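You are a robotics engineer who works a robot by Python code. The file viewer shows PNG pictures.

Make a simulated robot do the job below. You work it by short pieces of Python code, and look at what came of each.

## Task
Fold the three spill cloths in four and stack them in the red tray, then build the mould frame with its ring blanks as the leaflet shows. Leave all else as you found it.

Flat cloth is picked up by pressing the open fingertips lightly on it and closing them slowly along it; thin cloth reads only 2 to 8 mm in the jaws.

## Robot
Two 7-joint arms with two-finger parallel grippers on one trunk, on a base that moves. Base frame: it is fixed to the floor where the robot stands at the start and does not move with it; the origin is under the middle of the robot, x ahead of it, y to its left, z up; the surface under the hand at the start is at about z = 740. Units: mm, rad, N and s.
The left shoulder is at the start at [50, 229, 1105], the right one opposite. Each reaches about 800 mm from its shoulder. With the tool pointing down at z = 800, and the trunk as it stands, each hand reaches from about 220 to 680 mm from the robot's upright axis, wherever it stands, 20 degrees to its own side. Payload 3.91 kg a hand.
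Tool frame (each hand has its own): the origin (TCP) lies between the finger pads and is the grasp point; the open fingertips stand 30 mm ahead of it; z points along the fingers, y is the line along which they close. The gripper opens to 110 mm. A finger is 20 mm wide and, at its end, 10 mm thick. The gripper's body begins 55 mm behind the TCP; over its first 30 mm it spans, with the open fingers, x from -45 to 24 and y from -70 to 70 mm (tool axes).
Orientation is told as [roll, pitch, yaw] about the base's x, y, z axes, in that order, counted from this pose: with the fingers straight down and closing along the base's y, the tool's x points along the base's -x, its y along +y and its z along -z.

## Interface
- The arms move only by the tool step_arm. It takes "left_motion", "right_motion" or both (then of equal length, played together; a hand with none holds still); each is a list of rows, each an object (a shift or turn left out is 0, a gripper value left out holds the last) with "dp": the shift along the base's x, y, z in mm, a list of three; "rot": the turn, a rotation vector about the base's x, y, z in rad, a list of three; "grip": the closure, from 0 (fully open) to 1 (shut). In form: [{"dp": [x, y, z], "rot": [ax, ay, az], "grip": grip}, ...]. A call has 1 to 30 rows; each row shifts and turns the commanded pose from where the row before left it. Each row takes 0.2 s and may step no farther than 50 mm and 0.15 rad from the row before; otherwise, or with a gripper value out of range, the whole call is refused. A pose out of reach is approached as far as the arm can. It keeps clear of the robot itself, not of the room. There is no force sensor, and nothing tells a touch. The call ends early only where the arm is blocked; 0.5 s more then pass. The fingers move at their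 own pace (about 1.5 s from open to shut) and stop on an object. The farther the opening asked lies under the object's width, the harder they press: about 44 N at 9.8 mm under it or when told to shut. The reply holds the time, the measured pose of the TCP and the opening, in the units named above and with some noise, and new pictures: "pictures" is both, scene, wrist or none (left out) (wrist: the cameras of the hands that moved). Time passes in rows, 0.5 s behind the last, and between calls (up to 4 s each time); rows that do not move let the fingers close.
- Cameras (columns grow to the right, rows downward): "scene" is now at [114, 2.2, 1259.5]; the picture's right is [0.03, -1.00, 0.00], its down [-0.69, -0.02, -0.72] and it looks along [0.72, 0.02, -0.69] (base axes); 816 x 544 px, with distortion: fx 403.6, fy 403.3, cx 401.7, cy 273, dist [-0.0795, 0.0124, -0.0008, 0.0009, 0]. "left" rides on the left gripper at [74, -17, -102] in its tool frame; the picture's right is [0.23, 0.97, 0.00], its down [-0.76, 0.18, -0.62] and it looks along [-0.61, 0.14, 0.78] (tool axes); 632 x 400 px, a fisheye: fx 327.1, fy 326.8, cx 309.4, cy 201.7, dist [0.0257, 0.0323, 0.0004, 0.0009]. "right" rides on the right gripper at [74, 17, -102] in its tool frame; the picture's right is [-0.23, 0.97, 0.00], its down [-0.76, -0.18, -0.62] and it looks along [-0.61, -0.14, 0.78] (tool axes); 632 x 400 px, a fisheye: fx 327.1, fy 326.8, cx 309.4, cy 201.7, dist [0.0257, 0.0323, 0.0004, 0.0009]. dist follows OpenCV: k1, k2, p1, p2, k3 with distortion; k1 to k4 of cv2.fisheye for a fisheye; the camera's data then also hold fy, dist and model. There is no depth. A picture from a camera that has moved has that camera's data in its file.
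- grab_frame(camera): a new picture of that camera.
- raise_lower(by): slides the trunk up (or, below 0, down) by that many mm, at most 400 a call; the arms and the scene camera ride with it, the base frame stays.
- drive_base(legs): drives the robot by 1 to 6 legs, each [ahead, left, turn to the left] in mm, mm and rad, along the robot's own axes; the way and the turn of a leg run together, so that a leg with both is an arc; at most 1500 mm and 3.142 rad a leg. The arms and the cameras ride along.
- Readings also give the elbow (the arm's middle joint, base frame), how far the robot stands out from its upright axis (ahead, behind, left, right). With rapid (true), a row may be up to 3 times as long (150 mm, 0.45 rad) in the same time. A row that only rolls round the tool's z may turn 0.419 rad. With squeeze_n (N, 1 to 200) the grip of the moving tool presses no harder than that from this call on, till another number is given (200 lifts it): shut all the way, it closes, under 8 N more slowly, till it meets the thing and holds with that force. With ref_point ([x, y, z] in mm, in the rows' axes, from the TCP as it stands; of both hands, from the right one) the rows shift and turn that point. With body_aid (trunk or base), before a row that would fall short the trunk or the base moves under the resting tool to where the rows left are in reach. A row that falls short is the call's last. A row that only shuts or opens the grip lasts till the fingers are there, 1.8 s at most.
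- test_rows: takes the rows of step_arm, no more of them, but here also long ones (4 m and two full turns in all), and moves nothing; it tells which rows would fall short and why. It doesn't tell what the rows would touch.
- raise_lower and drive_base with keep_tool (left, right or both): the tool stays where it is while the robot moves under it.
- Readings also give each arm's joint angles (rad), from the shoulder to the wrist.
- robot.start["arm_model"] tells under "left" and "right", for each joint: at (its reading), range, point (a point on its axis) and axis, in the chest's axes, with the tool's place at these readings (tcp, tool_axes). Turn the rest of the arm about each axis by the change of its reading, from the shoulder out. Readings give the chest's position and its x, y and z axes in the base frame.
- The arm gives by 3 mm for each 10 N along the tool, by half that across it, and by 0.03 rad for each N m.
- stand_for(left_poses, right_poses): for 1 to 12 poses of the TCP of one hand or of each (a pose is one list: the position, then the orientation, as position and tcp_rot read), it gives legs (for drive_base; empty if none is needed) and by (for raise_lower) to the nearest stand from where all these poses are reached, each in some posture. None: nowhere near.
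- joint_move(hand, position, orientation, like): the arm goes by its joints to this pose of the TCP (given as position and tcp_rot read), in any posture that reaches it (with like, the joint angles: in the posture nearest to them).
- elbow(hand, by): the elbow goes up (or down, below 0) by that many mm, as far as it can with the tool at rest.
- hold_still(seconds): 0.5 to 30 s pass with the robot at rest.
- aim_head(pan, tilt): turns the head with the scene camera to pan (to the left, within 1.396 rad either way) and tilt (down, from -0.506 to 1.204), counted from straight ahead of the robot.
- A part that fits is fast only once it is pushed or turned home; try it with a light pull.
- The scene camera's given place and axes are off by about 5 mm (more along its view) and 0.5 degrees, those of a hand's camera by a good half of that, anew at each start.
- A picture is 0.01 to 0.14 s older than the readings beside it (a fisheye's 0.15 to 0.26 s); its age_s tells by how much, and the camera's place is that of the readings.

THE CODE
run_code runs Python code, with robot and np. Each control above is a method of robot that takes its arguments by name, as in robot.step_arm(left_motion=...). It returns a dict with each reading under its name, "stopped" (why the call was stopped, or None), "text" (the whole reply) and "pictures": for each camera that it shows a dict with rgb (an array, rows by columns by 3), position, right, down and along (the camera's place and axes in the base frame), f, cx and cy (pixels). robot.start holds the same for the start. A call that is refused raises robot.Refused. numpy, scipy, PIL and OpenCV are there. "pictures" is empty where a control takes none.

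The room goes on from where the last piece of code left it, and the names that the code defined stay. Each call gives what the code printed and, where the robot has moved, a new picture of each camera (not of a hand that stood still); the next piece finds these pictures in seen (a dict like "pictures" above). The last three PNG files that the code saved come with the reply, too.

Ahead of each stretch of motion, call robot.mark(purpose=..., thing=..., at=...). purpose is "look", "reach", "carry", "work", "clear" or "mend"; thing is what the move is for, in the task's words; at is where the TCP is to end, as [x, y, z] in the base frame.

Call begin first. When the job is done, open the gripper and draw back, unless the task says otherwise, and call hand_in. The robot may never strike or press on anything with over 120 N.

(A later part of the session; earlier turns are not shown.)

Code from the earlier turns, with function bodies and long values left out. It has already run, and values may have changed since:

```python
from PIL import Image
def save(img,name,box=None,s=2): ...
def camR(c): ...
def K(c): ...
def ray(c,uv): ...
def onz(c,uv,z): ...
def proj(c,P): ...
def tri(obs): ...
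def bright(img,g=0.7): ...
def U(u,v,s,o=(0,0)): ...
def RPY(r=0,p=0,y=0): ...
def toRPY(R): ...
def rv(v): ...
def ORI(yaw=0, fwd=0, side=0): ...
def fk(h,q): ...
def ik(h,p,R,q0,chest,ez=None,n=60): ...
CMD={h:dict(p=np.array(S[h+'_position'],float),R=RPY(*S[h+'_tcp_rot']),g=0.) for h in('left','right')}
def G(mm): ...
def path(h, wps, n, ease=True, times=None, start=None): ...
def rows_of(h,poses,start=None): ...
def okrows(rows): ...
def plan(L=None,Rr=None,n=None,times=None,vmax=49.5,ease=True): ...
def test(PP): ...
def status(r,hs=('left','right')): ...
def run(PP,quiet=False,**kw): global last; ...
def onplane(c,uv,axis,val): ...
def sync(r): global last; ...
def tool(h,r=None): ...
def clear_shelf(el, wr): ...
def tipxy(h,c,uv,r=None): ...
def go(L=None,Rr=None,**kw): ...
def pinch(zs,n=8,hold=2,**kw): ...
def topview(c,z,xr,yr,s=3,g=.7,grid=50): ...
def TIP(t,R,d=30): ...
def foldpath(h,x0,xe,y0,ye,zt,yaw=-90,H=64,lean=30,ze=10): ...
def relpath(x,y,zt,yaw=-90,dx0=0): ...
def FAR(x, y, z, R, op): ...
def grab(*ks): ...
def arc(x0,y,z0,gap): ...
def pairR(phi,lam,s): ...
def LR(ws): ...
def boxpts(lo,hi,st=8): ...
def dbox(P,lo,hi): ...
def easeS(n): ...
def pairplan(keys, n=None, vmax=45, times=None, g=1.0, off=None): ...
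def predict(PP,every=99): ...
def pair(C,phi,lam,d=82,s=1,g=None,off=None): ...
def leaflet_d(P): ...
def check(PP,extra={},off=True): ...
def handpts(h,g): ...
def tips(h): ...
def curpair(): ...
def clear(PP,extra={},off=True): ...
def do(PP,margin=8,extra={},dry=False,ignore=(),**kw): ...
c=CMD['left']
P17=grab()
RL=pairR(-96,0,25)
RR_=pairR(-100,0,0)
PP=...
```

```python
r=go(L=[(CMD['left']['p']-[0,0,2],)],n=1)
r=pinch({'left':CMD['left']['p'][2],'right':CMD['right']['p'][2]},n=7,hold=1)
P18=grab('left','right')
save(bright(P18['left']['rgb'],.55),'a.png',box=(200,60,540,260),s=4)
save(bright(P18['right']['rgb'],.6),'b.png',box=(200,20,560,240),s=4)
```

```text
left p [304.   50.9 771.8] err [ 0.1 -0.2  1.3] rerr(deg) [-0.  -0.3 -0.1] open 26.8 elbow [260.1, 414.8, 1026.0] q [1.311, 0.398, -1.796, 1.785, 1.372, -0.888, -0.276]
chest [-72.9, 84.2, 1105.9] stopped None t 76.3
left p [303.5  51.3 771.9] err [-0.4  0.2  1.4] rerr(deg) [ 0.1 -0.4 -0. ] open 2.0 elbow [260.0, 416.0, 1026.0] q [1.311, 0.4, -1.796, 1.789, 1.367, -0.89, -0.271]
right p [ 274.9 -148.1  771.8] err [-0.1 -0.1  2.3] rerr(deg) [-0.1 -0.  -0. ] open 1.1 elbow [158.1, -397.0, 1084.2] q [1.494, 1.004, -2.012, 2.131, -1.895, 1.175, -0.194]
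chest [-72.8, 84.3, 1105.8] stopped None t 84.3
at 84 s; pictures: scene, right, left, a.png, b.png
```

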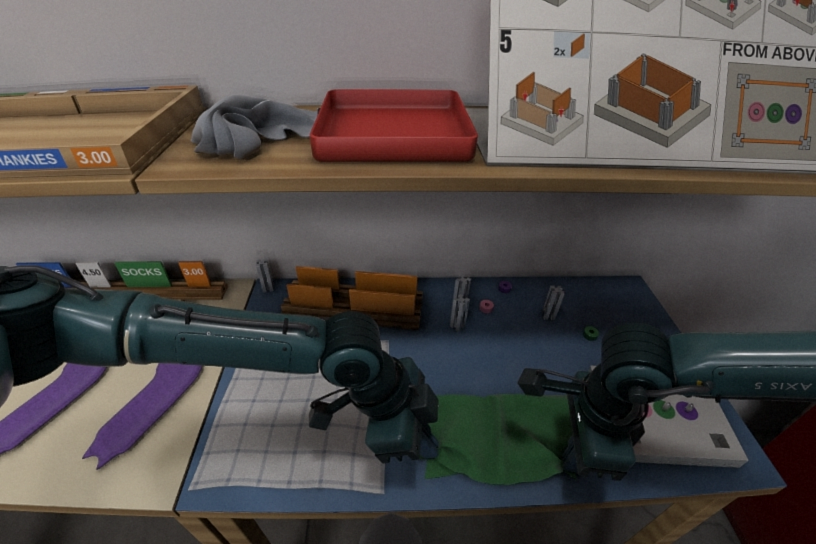

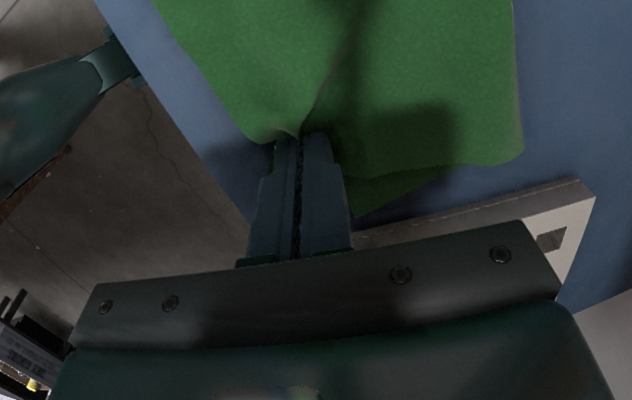

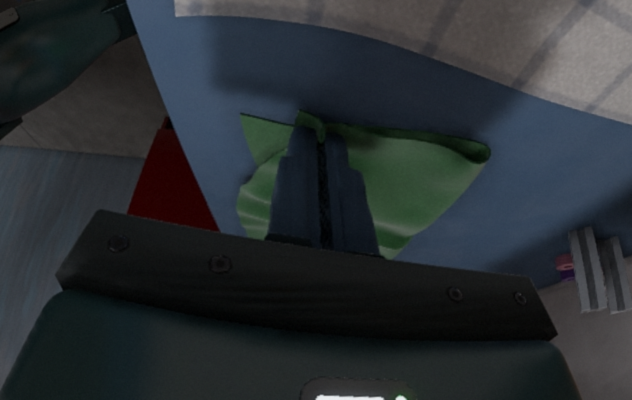

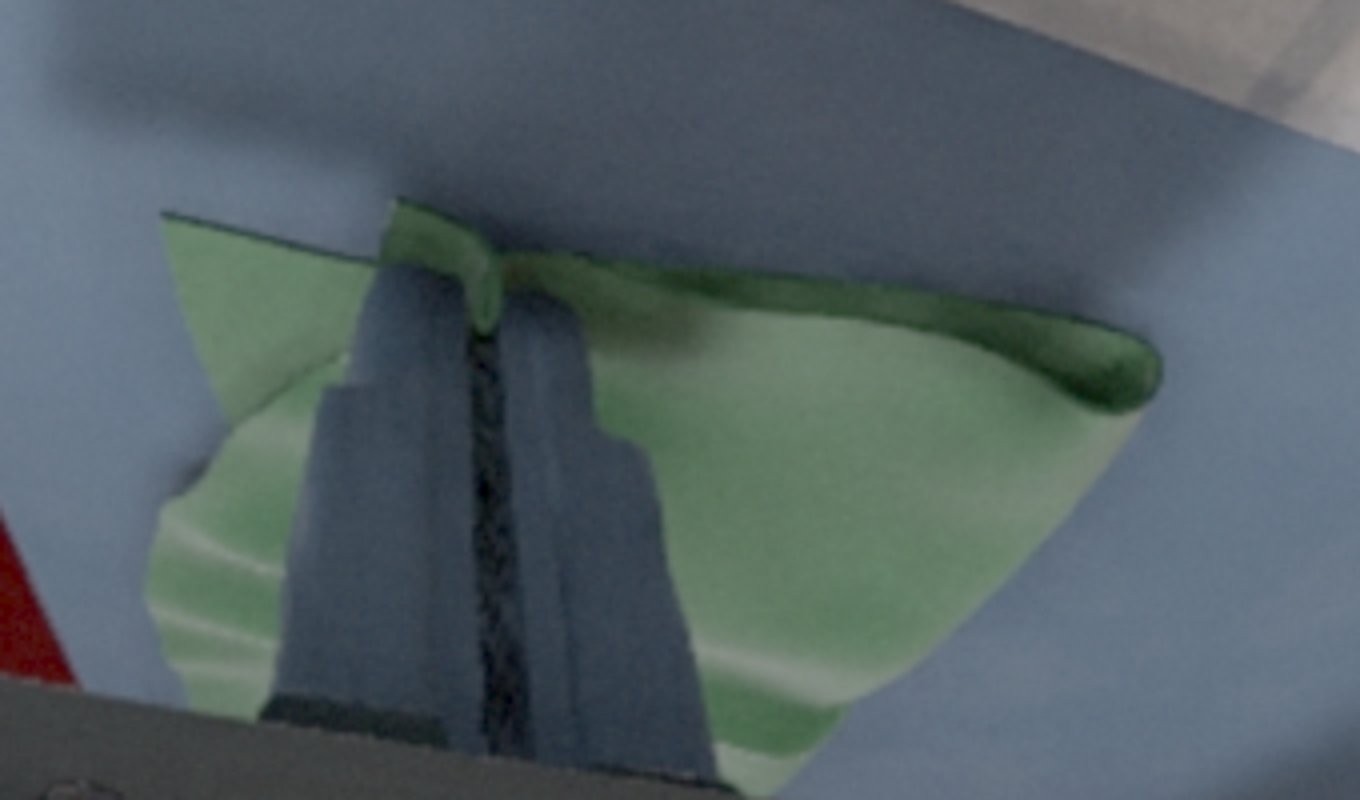

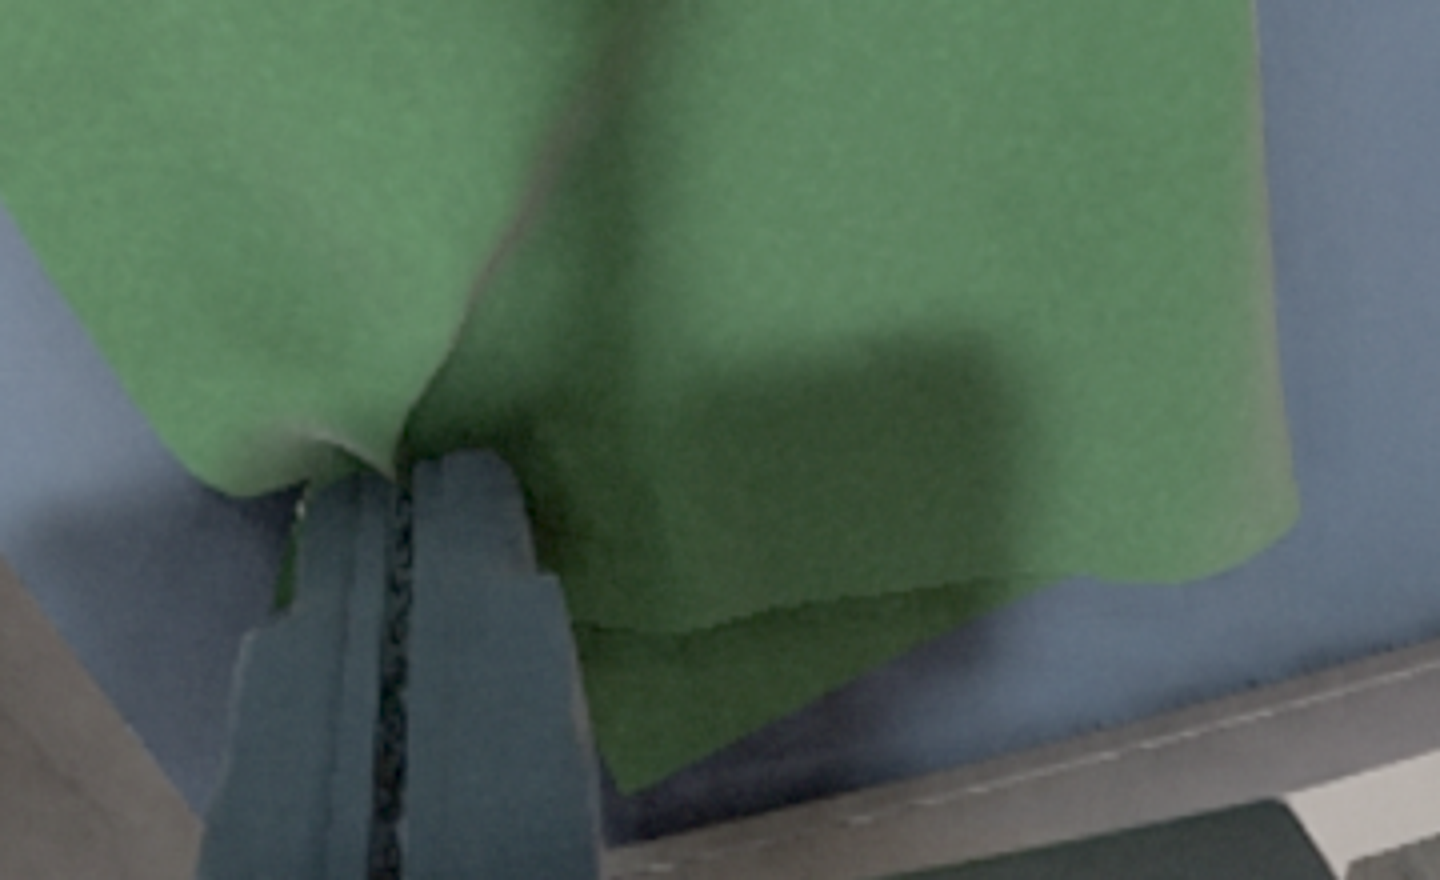

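```python
def two(x,z,yl,yr,lam=0,sl=20,sr=0,g=None,xl=0,xr=0,phl=-90,phr=-90):
    a=pairR(phl,lam,sl); b=pairR(phr,lam,sr)
    return {'left':(TIP([x+3.5+xl,yl,z+1],a),a,g),'right':(TIP([x-3+xr,yr,z],b),b,g)}
ws=[two(292,775,42,-160,sl=24,xl=10,xr=-8,phl=-94,phr=-96),two(300,850,48,-171,sl=20,xl=2,xr=-2),two(285,930,50,-173,sl=15),two(262,985,50,-173,sl=12)]
PP=plan(**LR(ws),vmax=35)
r=do(PP)
```

```text
{'left zmin': (745, 0), 'right zmin': (746, 0)}
10 rows: every row is in reach
left p [ 264.8   53.6 1017.1] err [-0.7 -2.6  1.8] rerr(deg) [-1.1 -0.4 -0.1] open 1.9 elbow [268.0, 396.0, 1178.8] q [1.813, 0.337, -1.489, 1.967, 1.82, -1.401, 0.077]
right p [ 257.9 -170.5 1015.7] err [-1.1  2.5  0.7] rerr(deg) [ 0.7 -0.1  0.3] open 1.1 elbow [100.0, -424.9, 1163.1] q [2.026, 1.187, -1.696, 2.253, -1.246, 1.682, -0.501]
chest [-72.4, 84.1, 1105.5] stopped None t 86.8
at 87 s; pictures: scene, right, left
```

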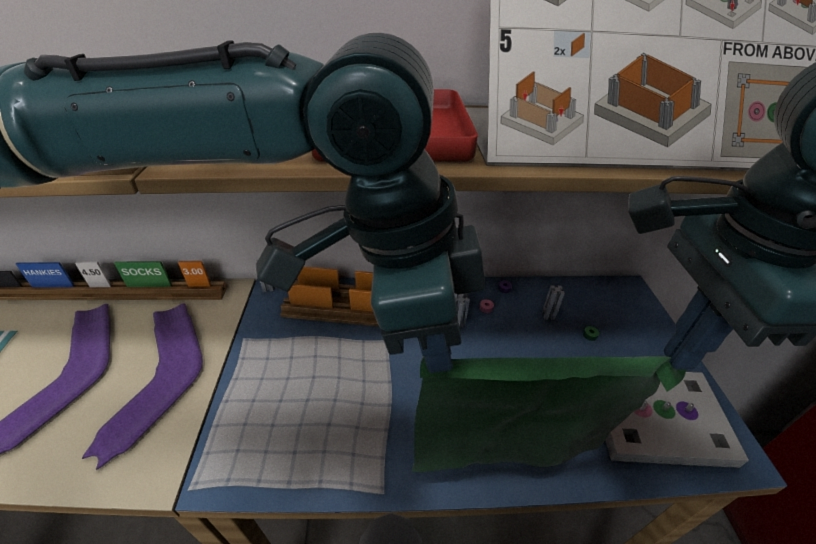

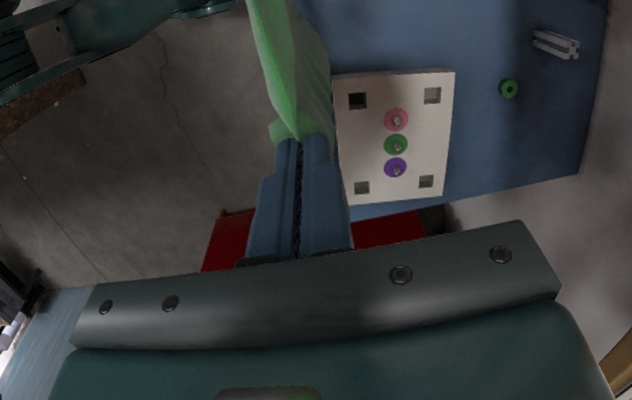

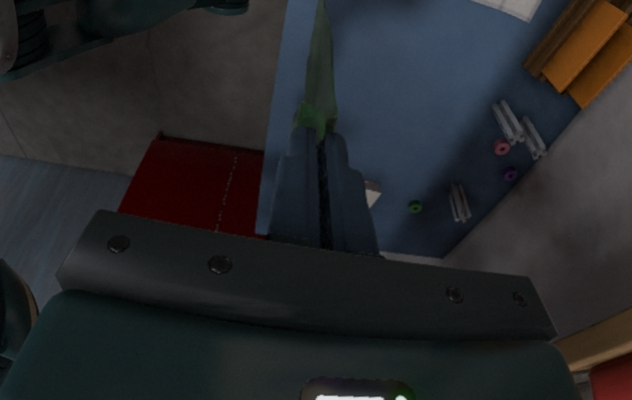

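```python
yl,yr=46.5,-169.5
ws=[two(243,968,yl,yr,0,12),two(285,935,yl,yr,6,12),two(345,888,yl,yr,16,12,-4),two(402,835,yl,yr,24,14,-8),two(392,812,yl,yr,22,16,-10),two(350,795,yl,yr,12,18,-14),two(312,764,yl,yr,2,20,-18)]
PP=plan(**LR(ws),vmax=24)
r=do(PP)
P19=grab()
Image.fromarray(topview(P19['scene'],742,(220,440),(-210,100),s=4,grid=25)).save('a.png')
Image.fromarray(topview(P19['left'],743,(230,430),(-60,100),s=5,grid=25,g=.6)).save('b.png')
Image.fromarray(topview(P19['right'],742,(230,430),(-220,-60),s=5,grid=25,g=.6)).save('c.png')
```

```text
{'left zmin': (760, 20), 'right zmin': (761, 20)}
21 rows: every row is in reach
left p [313.5  54.9 795.2] err [-1.  -1.9  2. ] rerr(deg) [-0.2 -0.4 -0. ] open 1.9 elbow [270.1, 407.0, 1058.0] q [1.431, 0.368, -1.843, 1.833, 1.332, -0.942, -0.056]
right p [ 307.2 -177.1  793.4] err [-0.8  1.7  0.9] rerr(deg) [ 0.3 -0.2 -0. ] open 1.1 elbow [102.1, -429.0, 1092.0] q [1.531, 1.216, -1.977, 2.012, -1.555, 0.927, -0.85]
chest [-72.3, 83.9, 1105.2] stopped None t 93.2
at 93 s; pictures: scene, right, left, a.png, b.png, c.png
```

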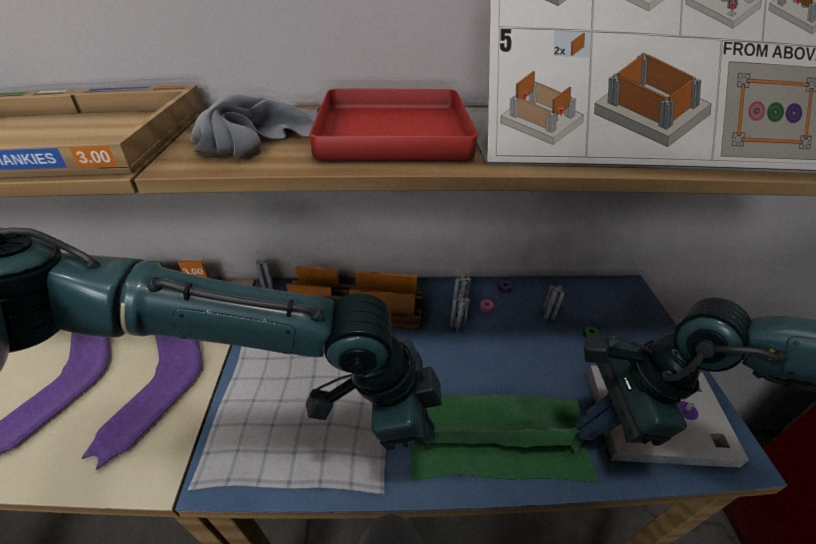

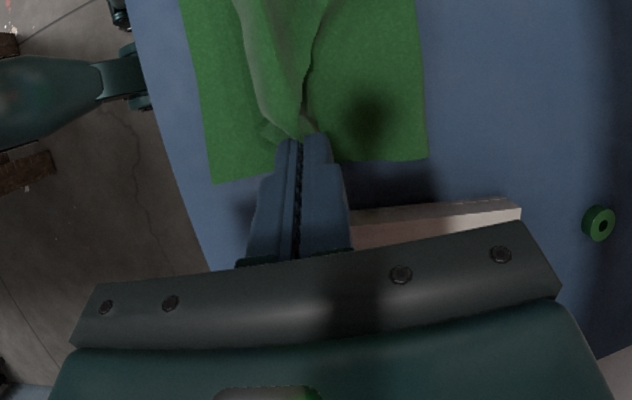

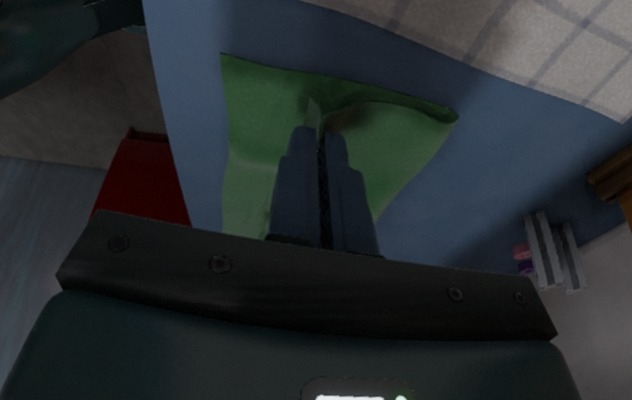

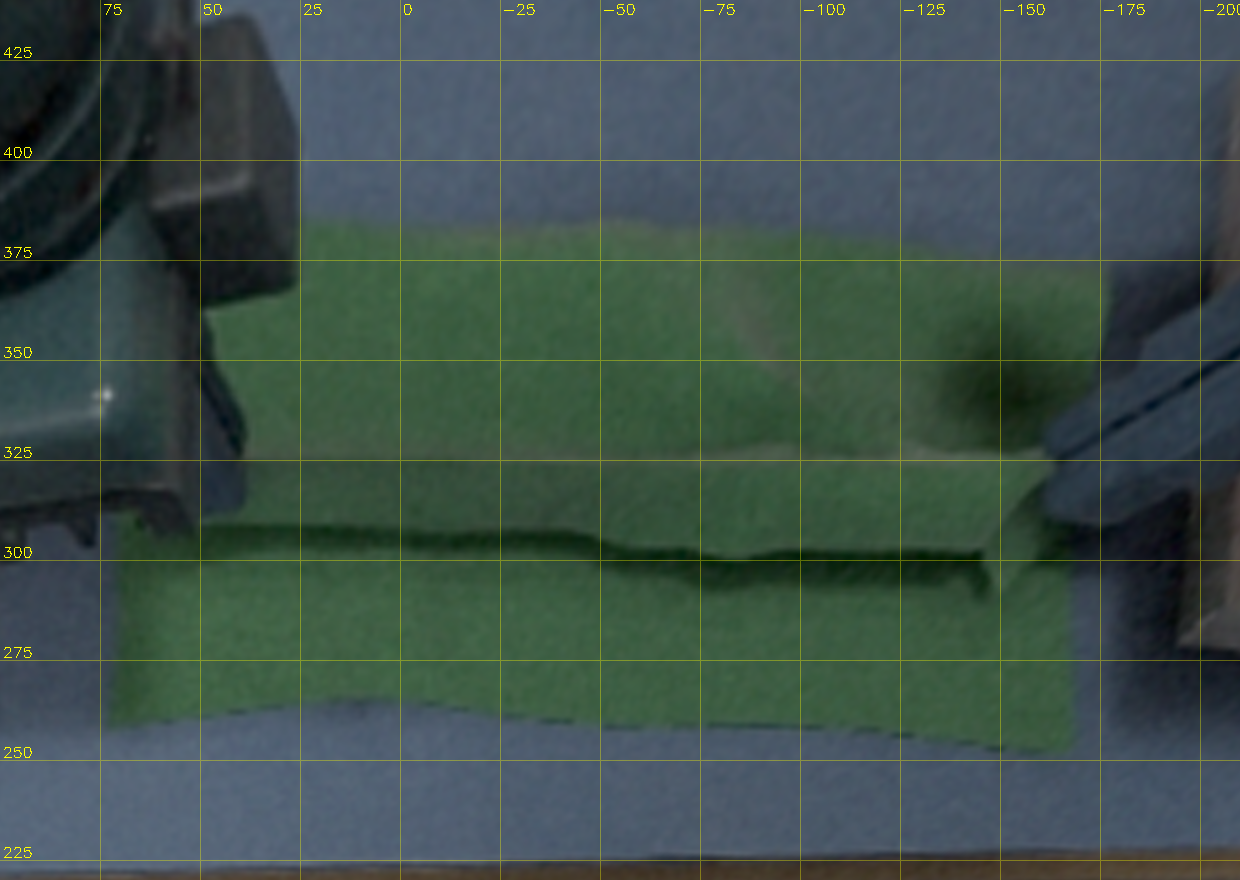

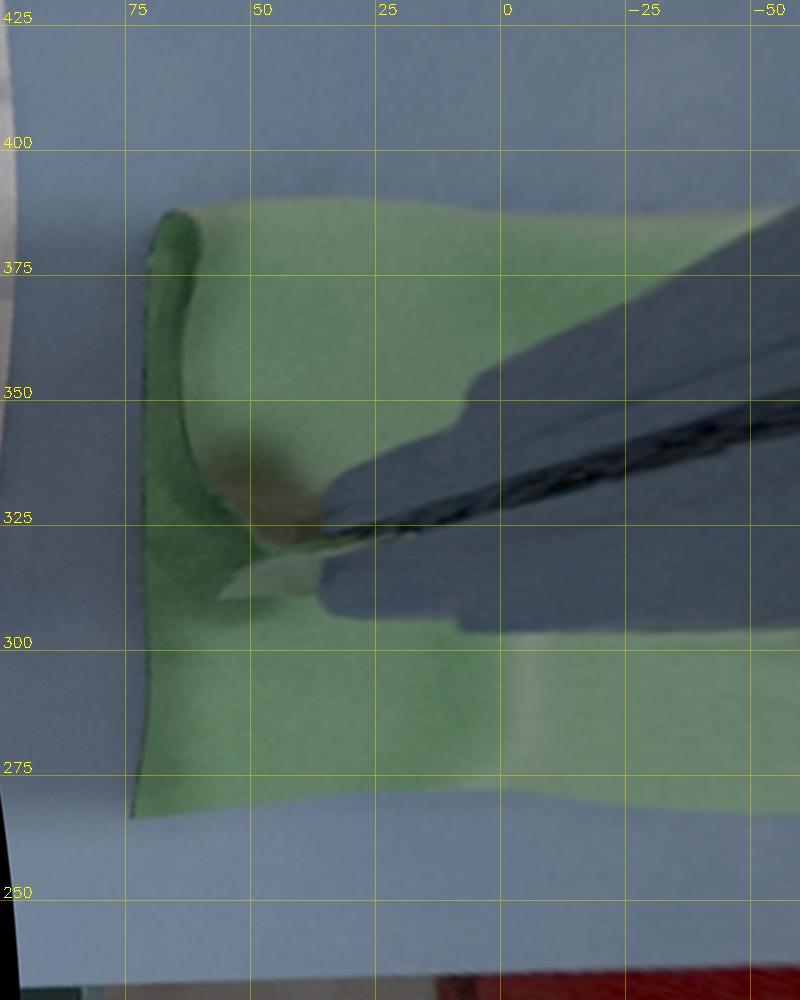

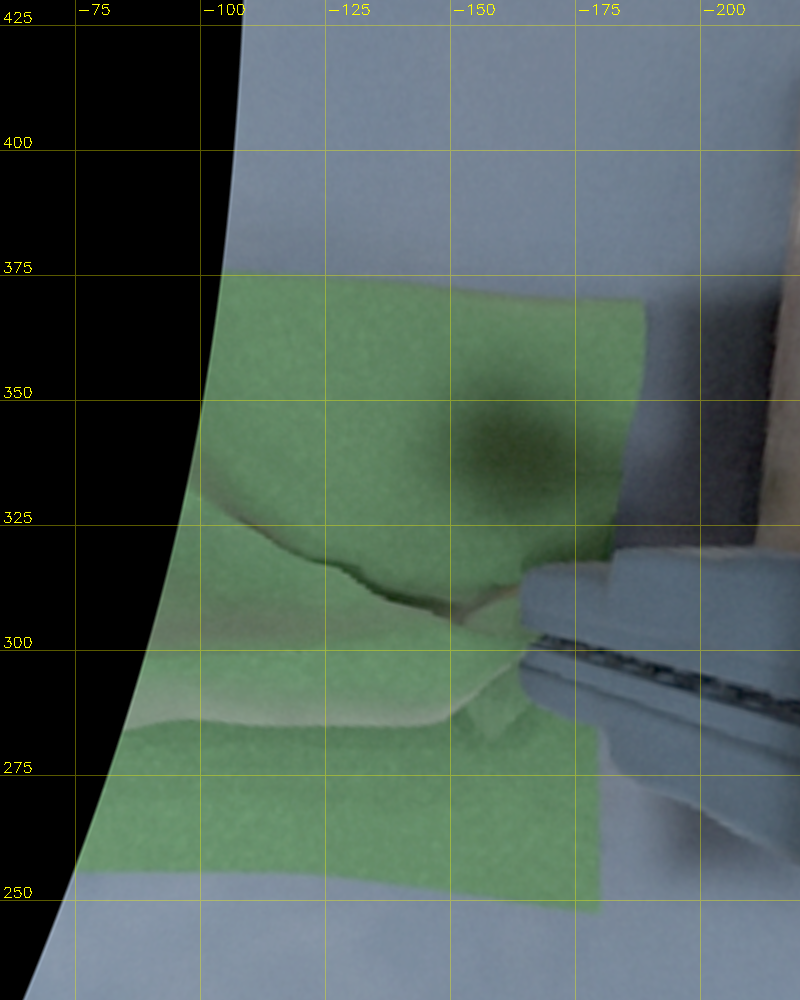

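```python
save(bright(P19['left']['rgb'],.55),'a.png',box=(200,40,480,250),s=5)
save(bright(P19['right']['rgb'],.6),'b.png',box=(180,0,440,200),s=5)
save(bright(P19['scene']['rgb'],.6),'c.png',box=(400,385,620,495),s=7)
```

```text
at 93 s; pictures: a.png, b.png, c.png
```

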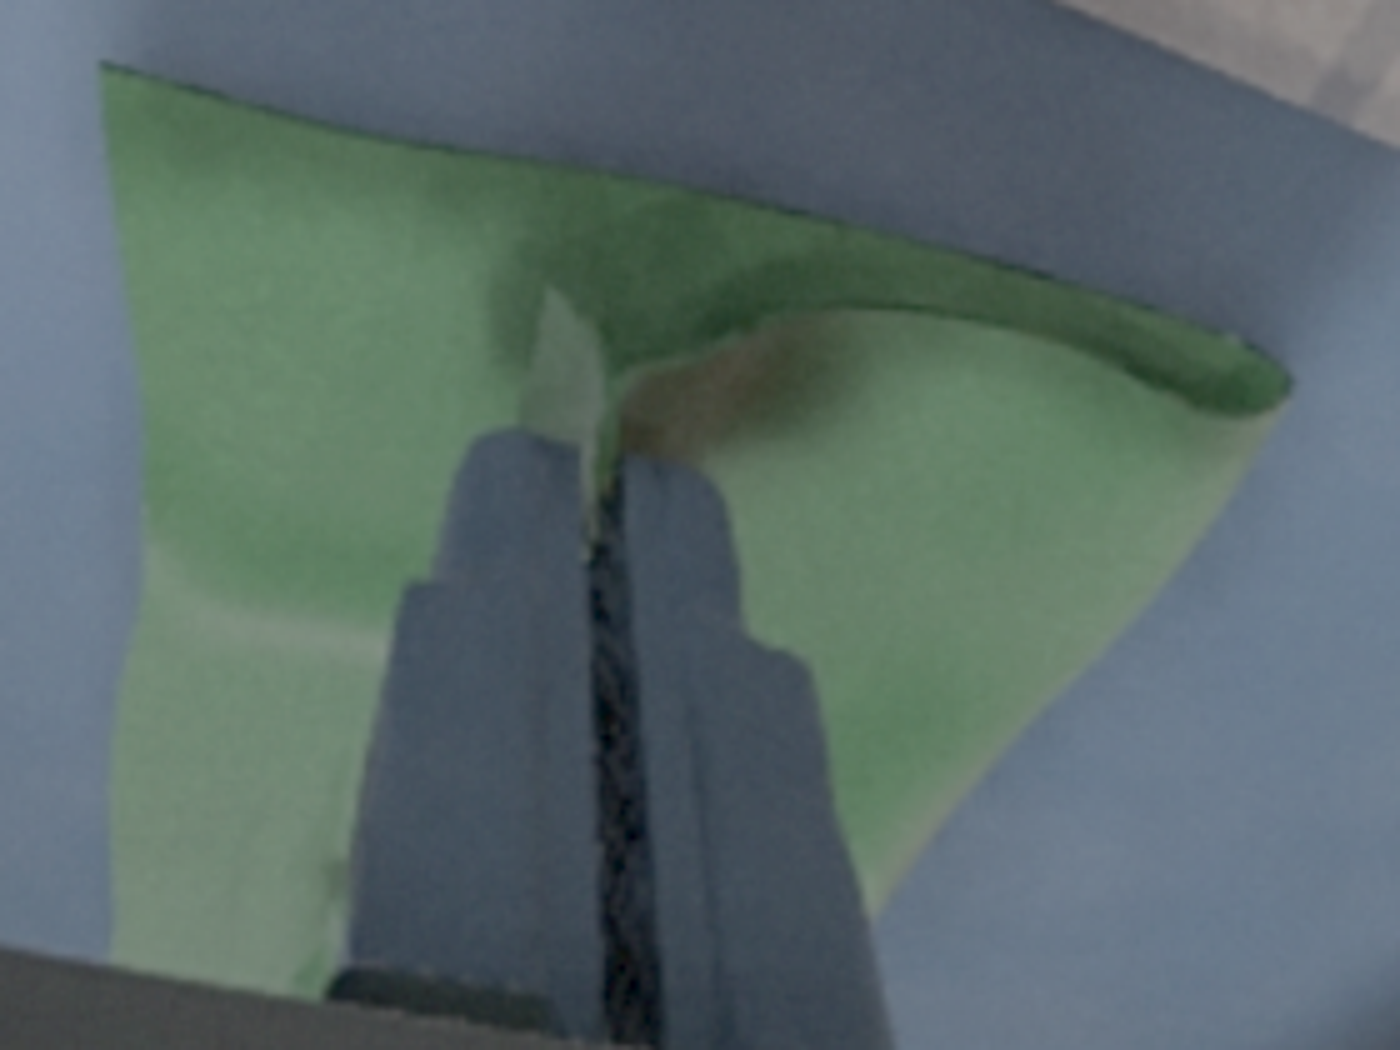

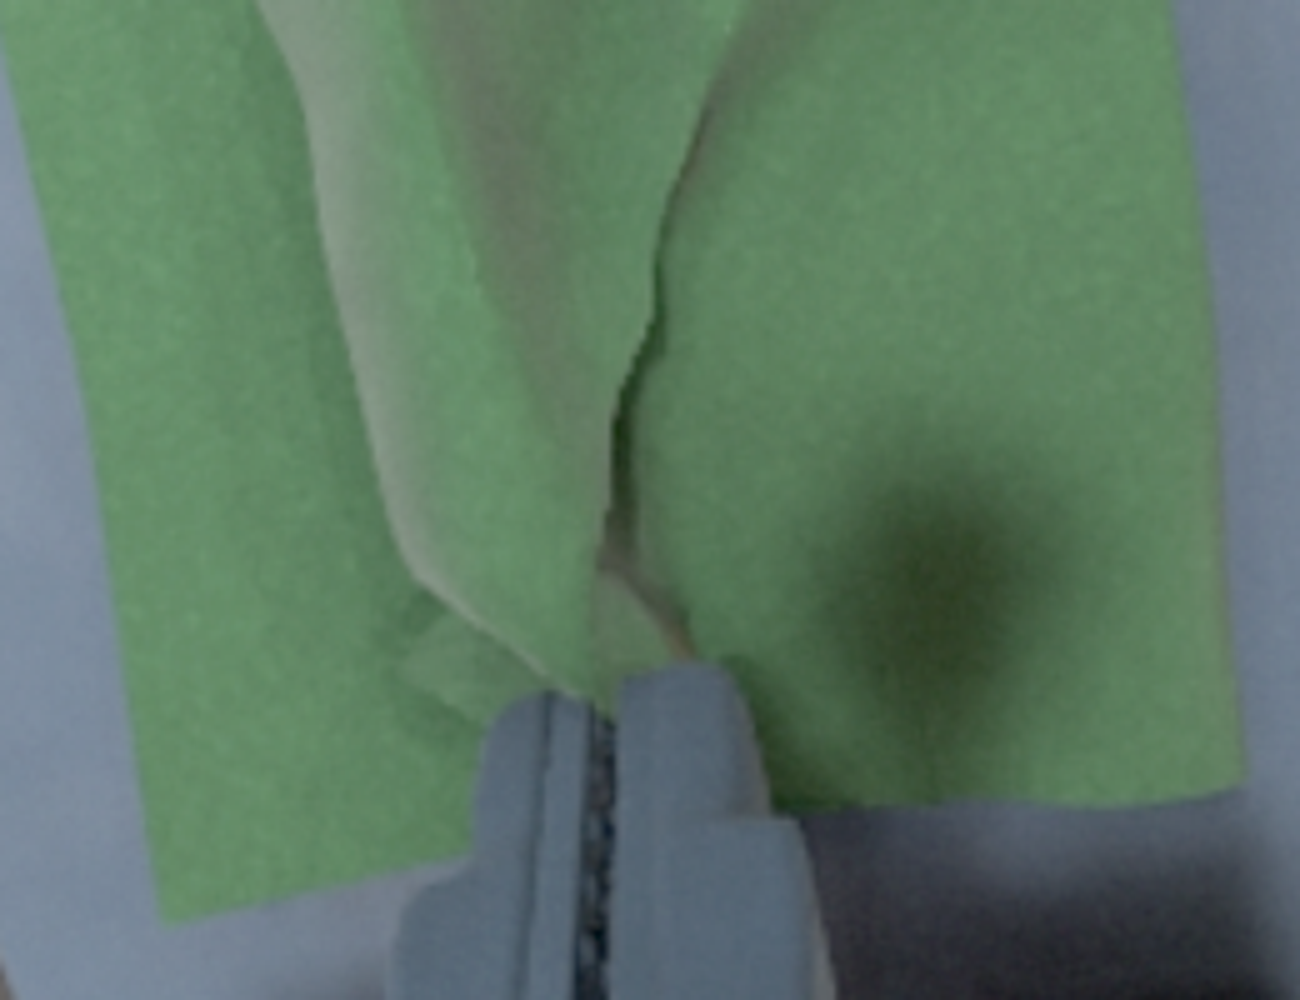

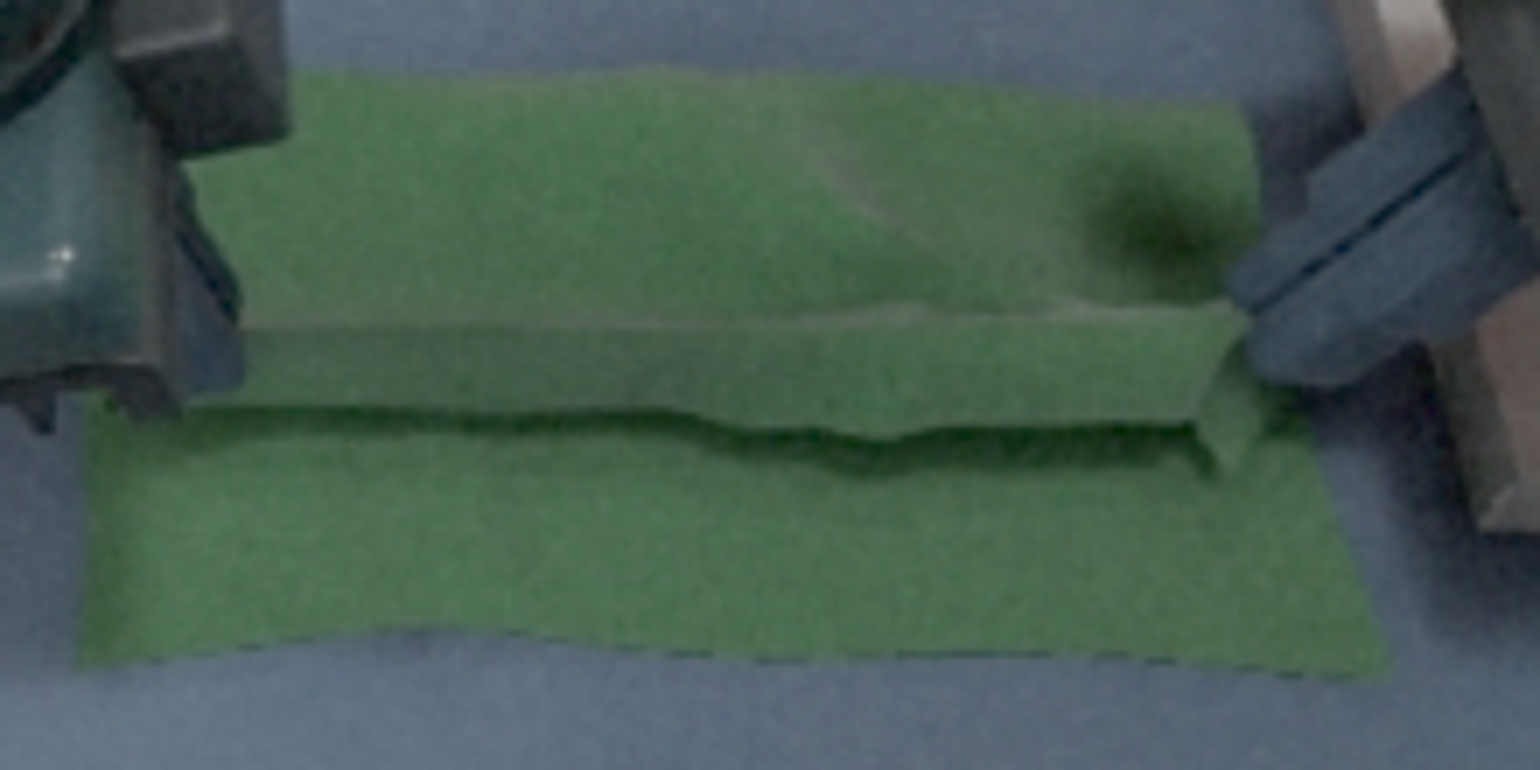

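```python
def hand(h,x,y,z,lam,s,g=None,phi=-90):
    R=pairR(phi,lam,s); return (TIP([x,y,z],R),R,g)
L=[hand('left',300,46.5,763,-4,20),hand('left',296,47,752,-4,20),hand('left',297.5,47,743,0,20)]
Rr=[hand('right',286,-165,762,-4,-18),hand('right',280,-164.5,752,-4,-18),hand('right',282,-164.5,743,0,-18)]
r=do(plan(L=L,Rr=Rr,n=8,times=[3,5,7]))
P20=grab()
save(bright(P20['left']['rgb'],.55),'a.png',box=(200,40,520,250),s=4)
save(bright(P20['right']['rgb'],.6),'b.png',box=(180,0,500,200),s=4)
save(bright(P20['scene']['rgb'],.6),'c.png',box=(400,385,620,495),s=7)
```

```text
{'left zmin': (739, 7), 'right zmin': (740, 7)}
8 rows: every row is in reach
left p [296.5  56.6 773.3] err [-1.  -0.7  2.1] rerr(deg) [ 0.  -0.  -0.1] open 1.9 elbow [266.8, 405.9, 1043.1] q [1.379, 0.367, -1.862, 1.834, 1.309, -0.929, -0.044]
right p [ 281.4 -173.3  774. ] err [-0.6  0.5  2.5] rerr(deg) [ 0.4 -0.3  0. ] open 1.1 elbow [96.9, -430.9, 1086.0] q [1.477, 1.23, -1.997, 2.054, -1.604, 0.895, -0.813]
chest [-72.6, 84.0, 1105.3] stopped None t 95.2
at 95 s; pictures: scene, right, left, a.png, b.png, c.png
```

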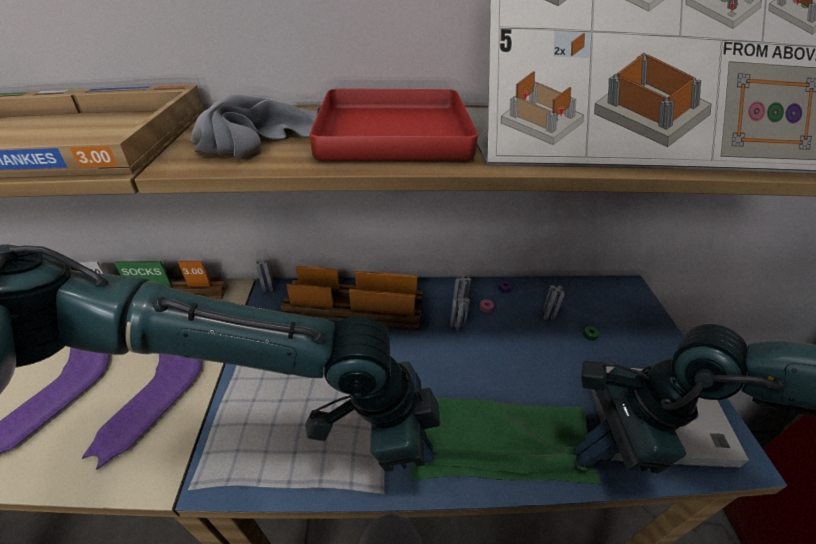

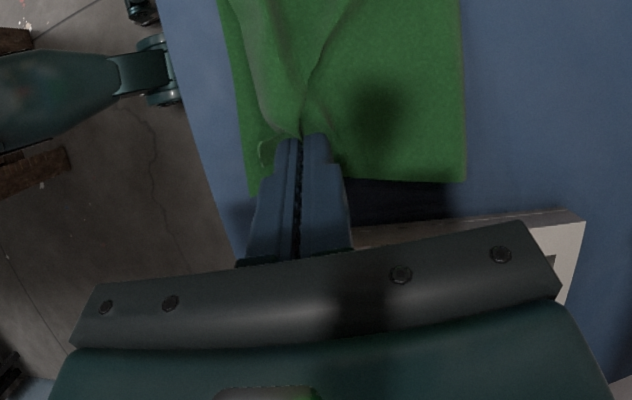

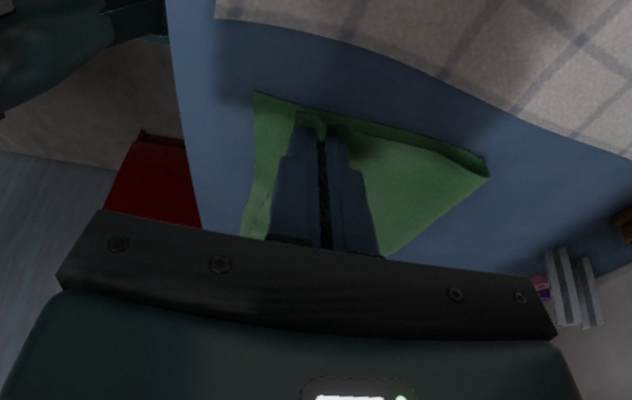

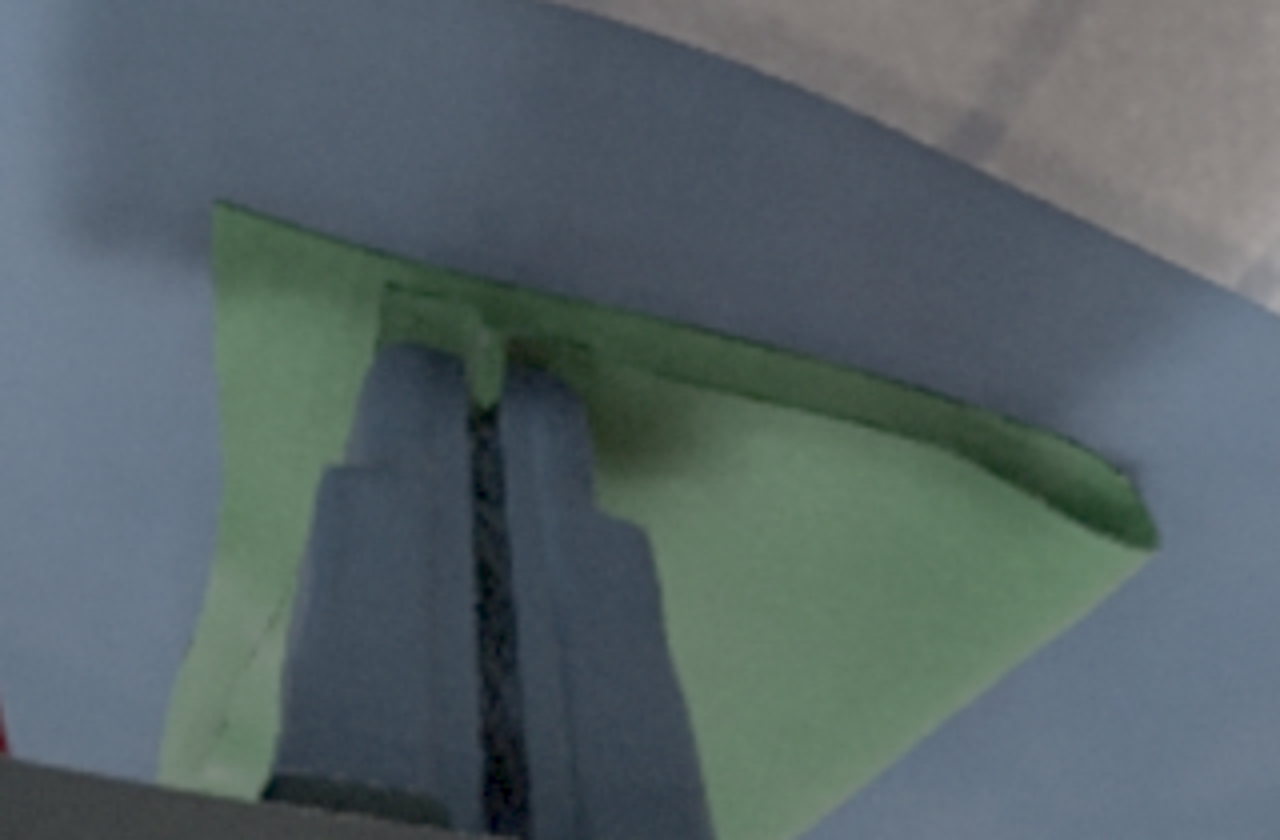

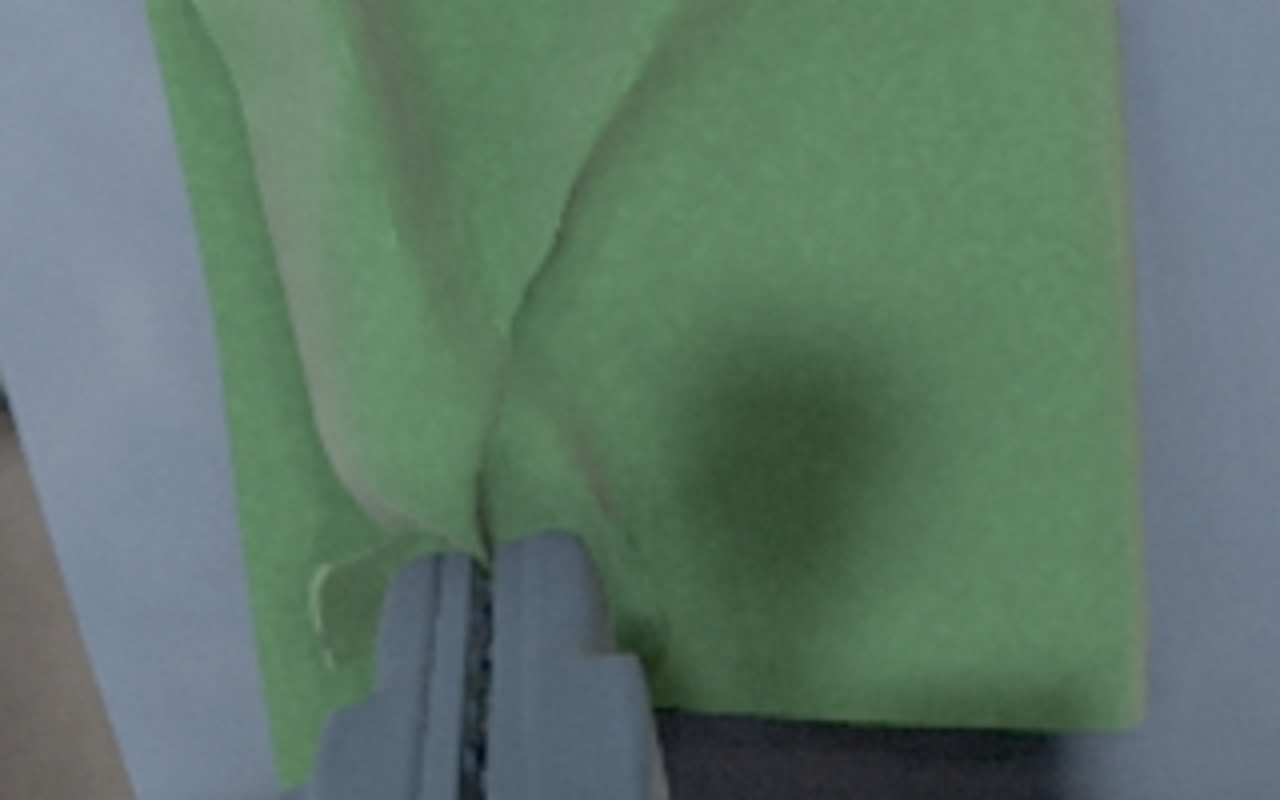

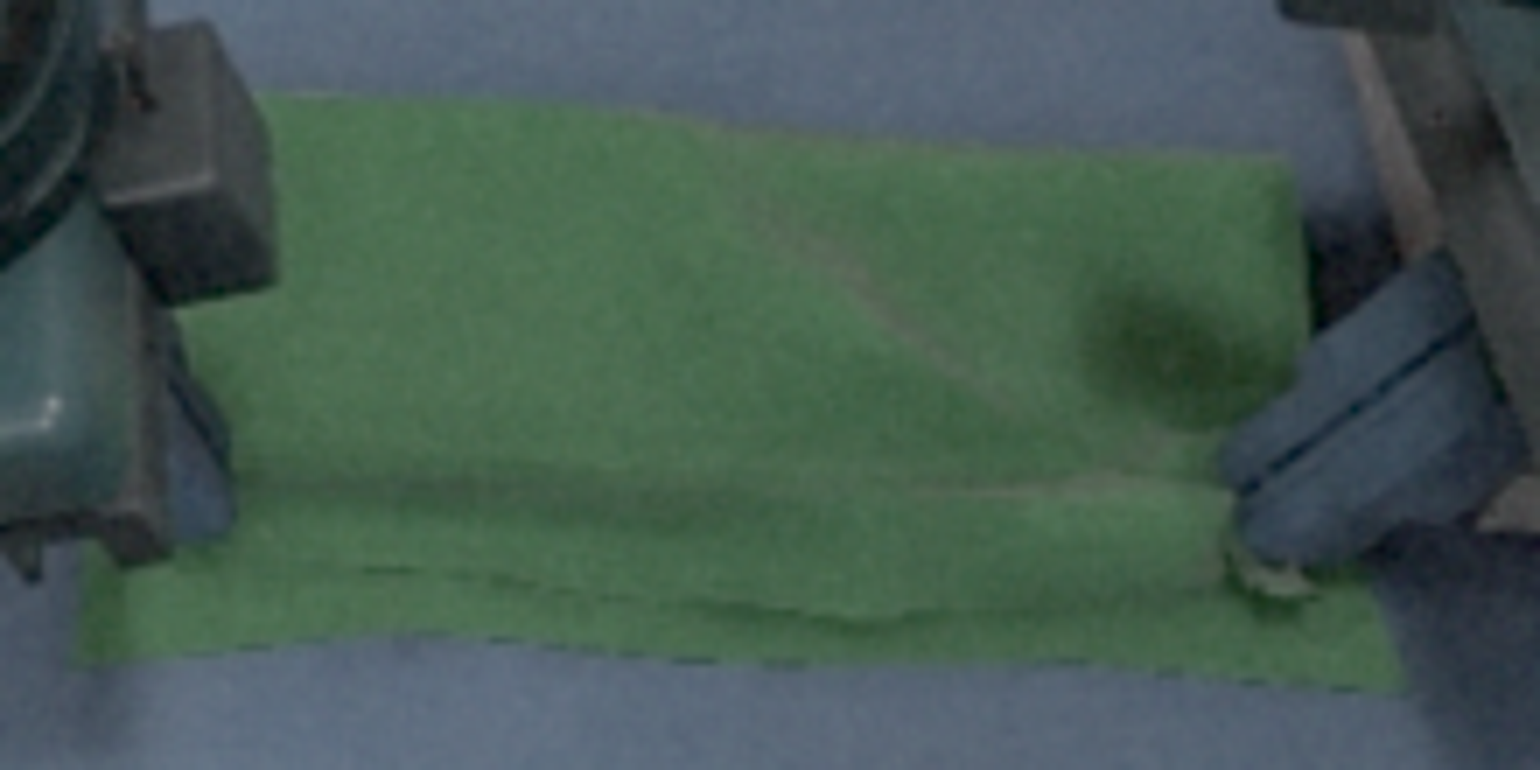

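```python
Image.fromarray(topview(P20['scene'],742,(230,400),(-210,100),s=4,grid=25)).save('a.png')
Image.fromarray(topview(P20['left'],743,(230,410),(-40,100),s=6,grid=10,g=.6)).save('b.png')
Image.fromarray(topview(P20['right'],742,(230,410),(-210,-70),s=6,grid=10,g=.6)).save('c.png')
```

```text
at 95 s; pictures: a.png, b.png, c.png
```

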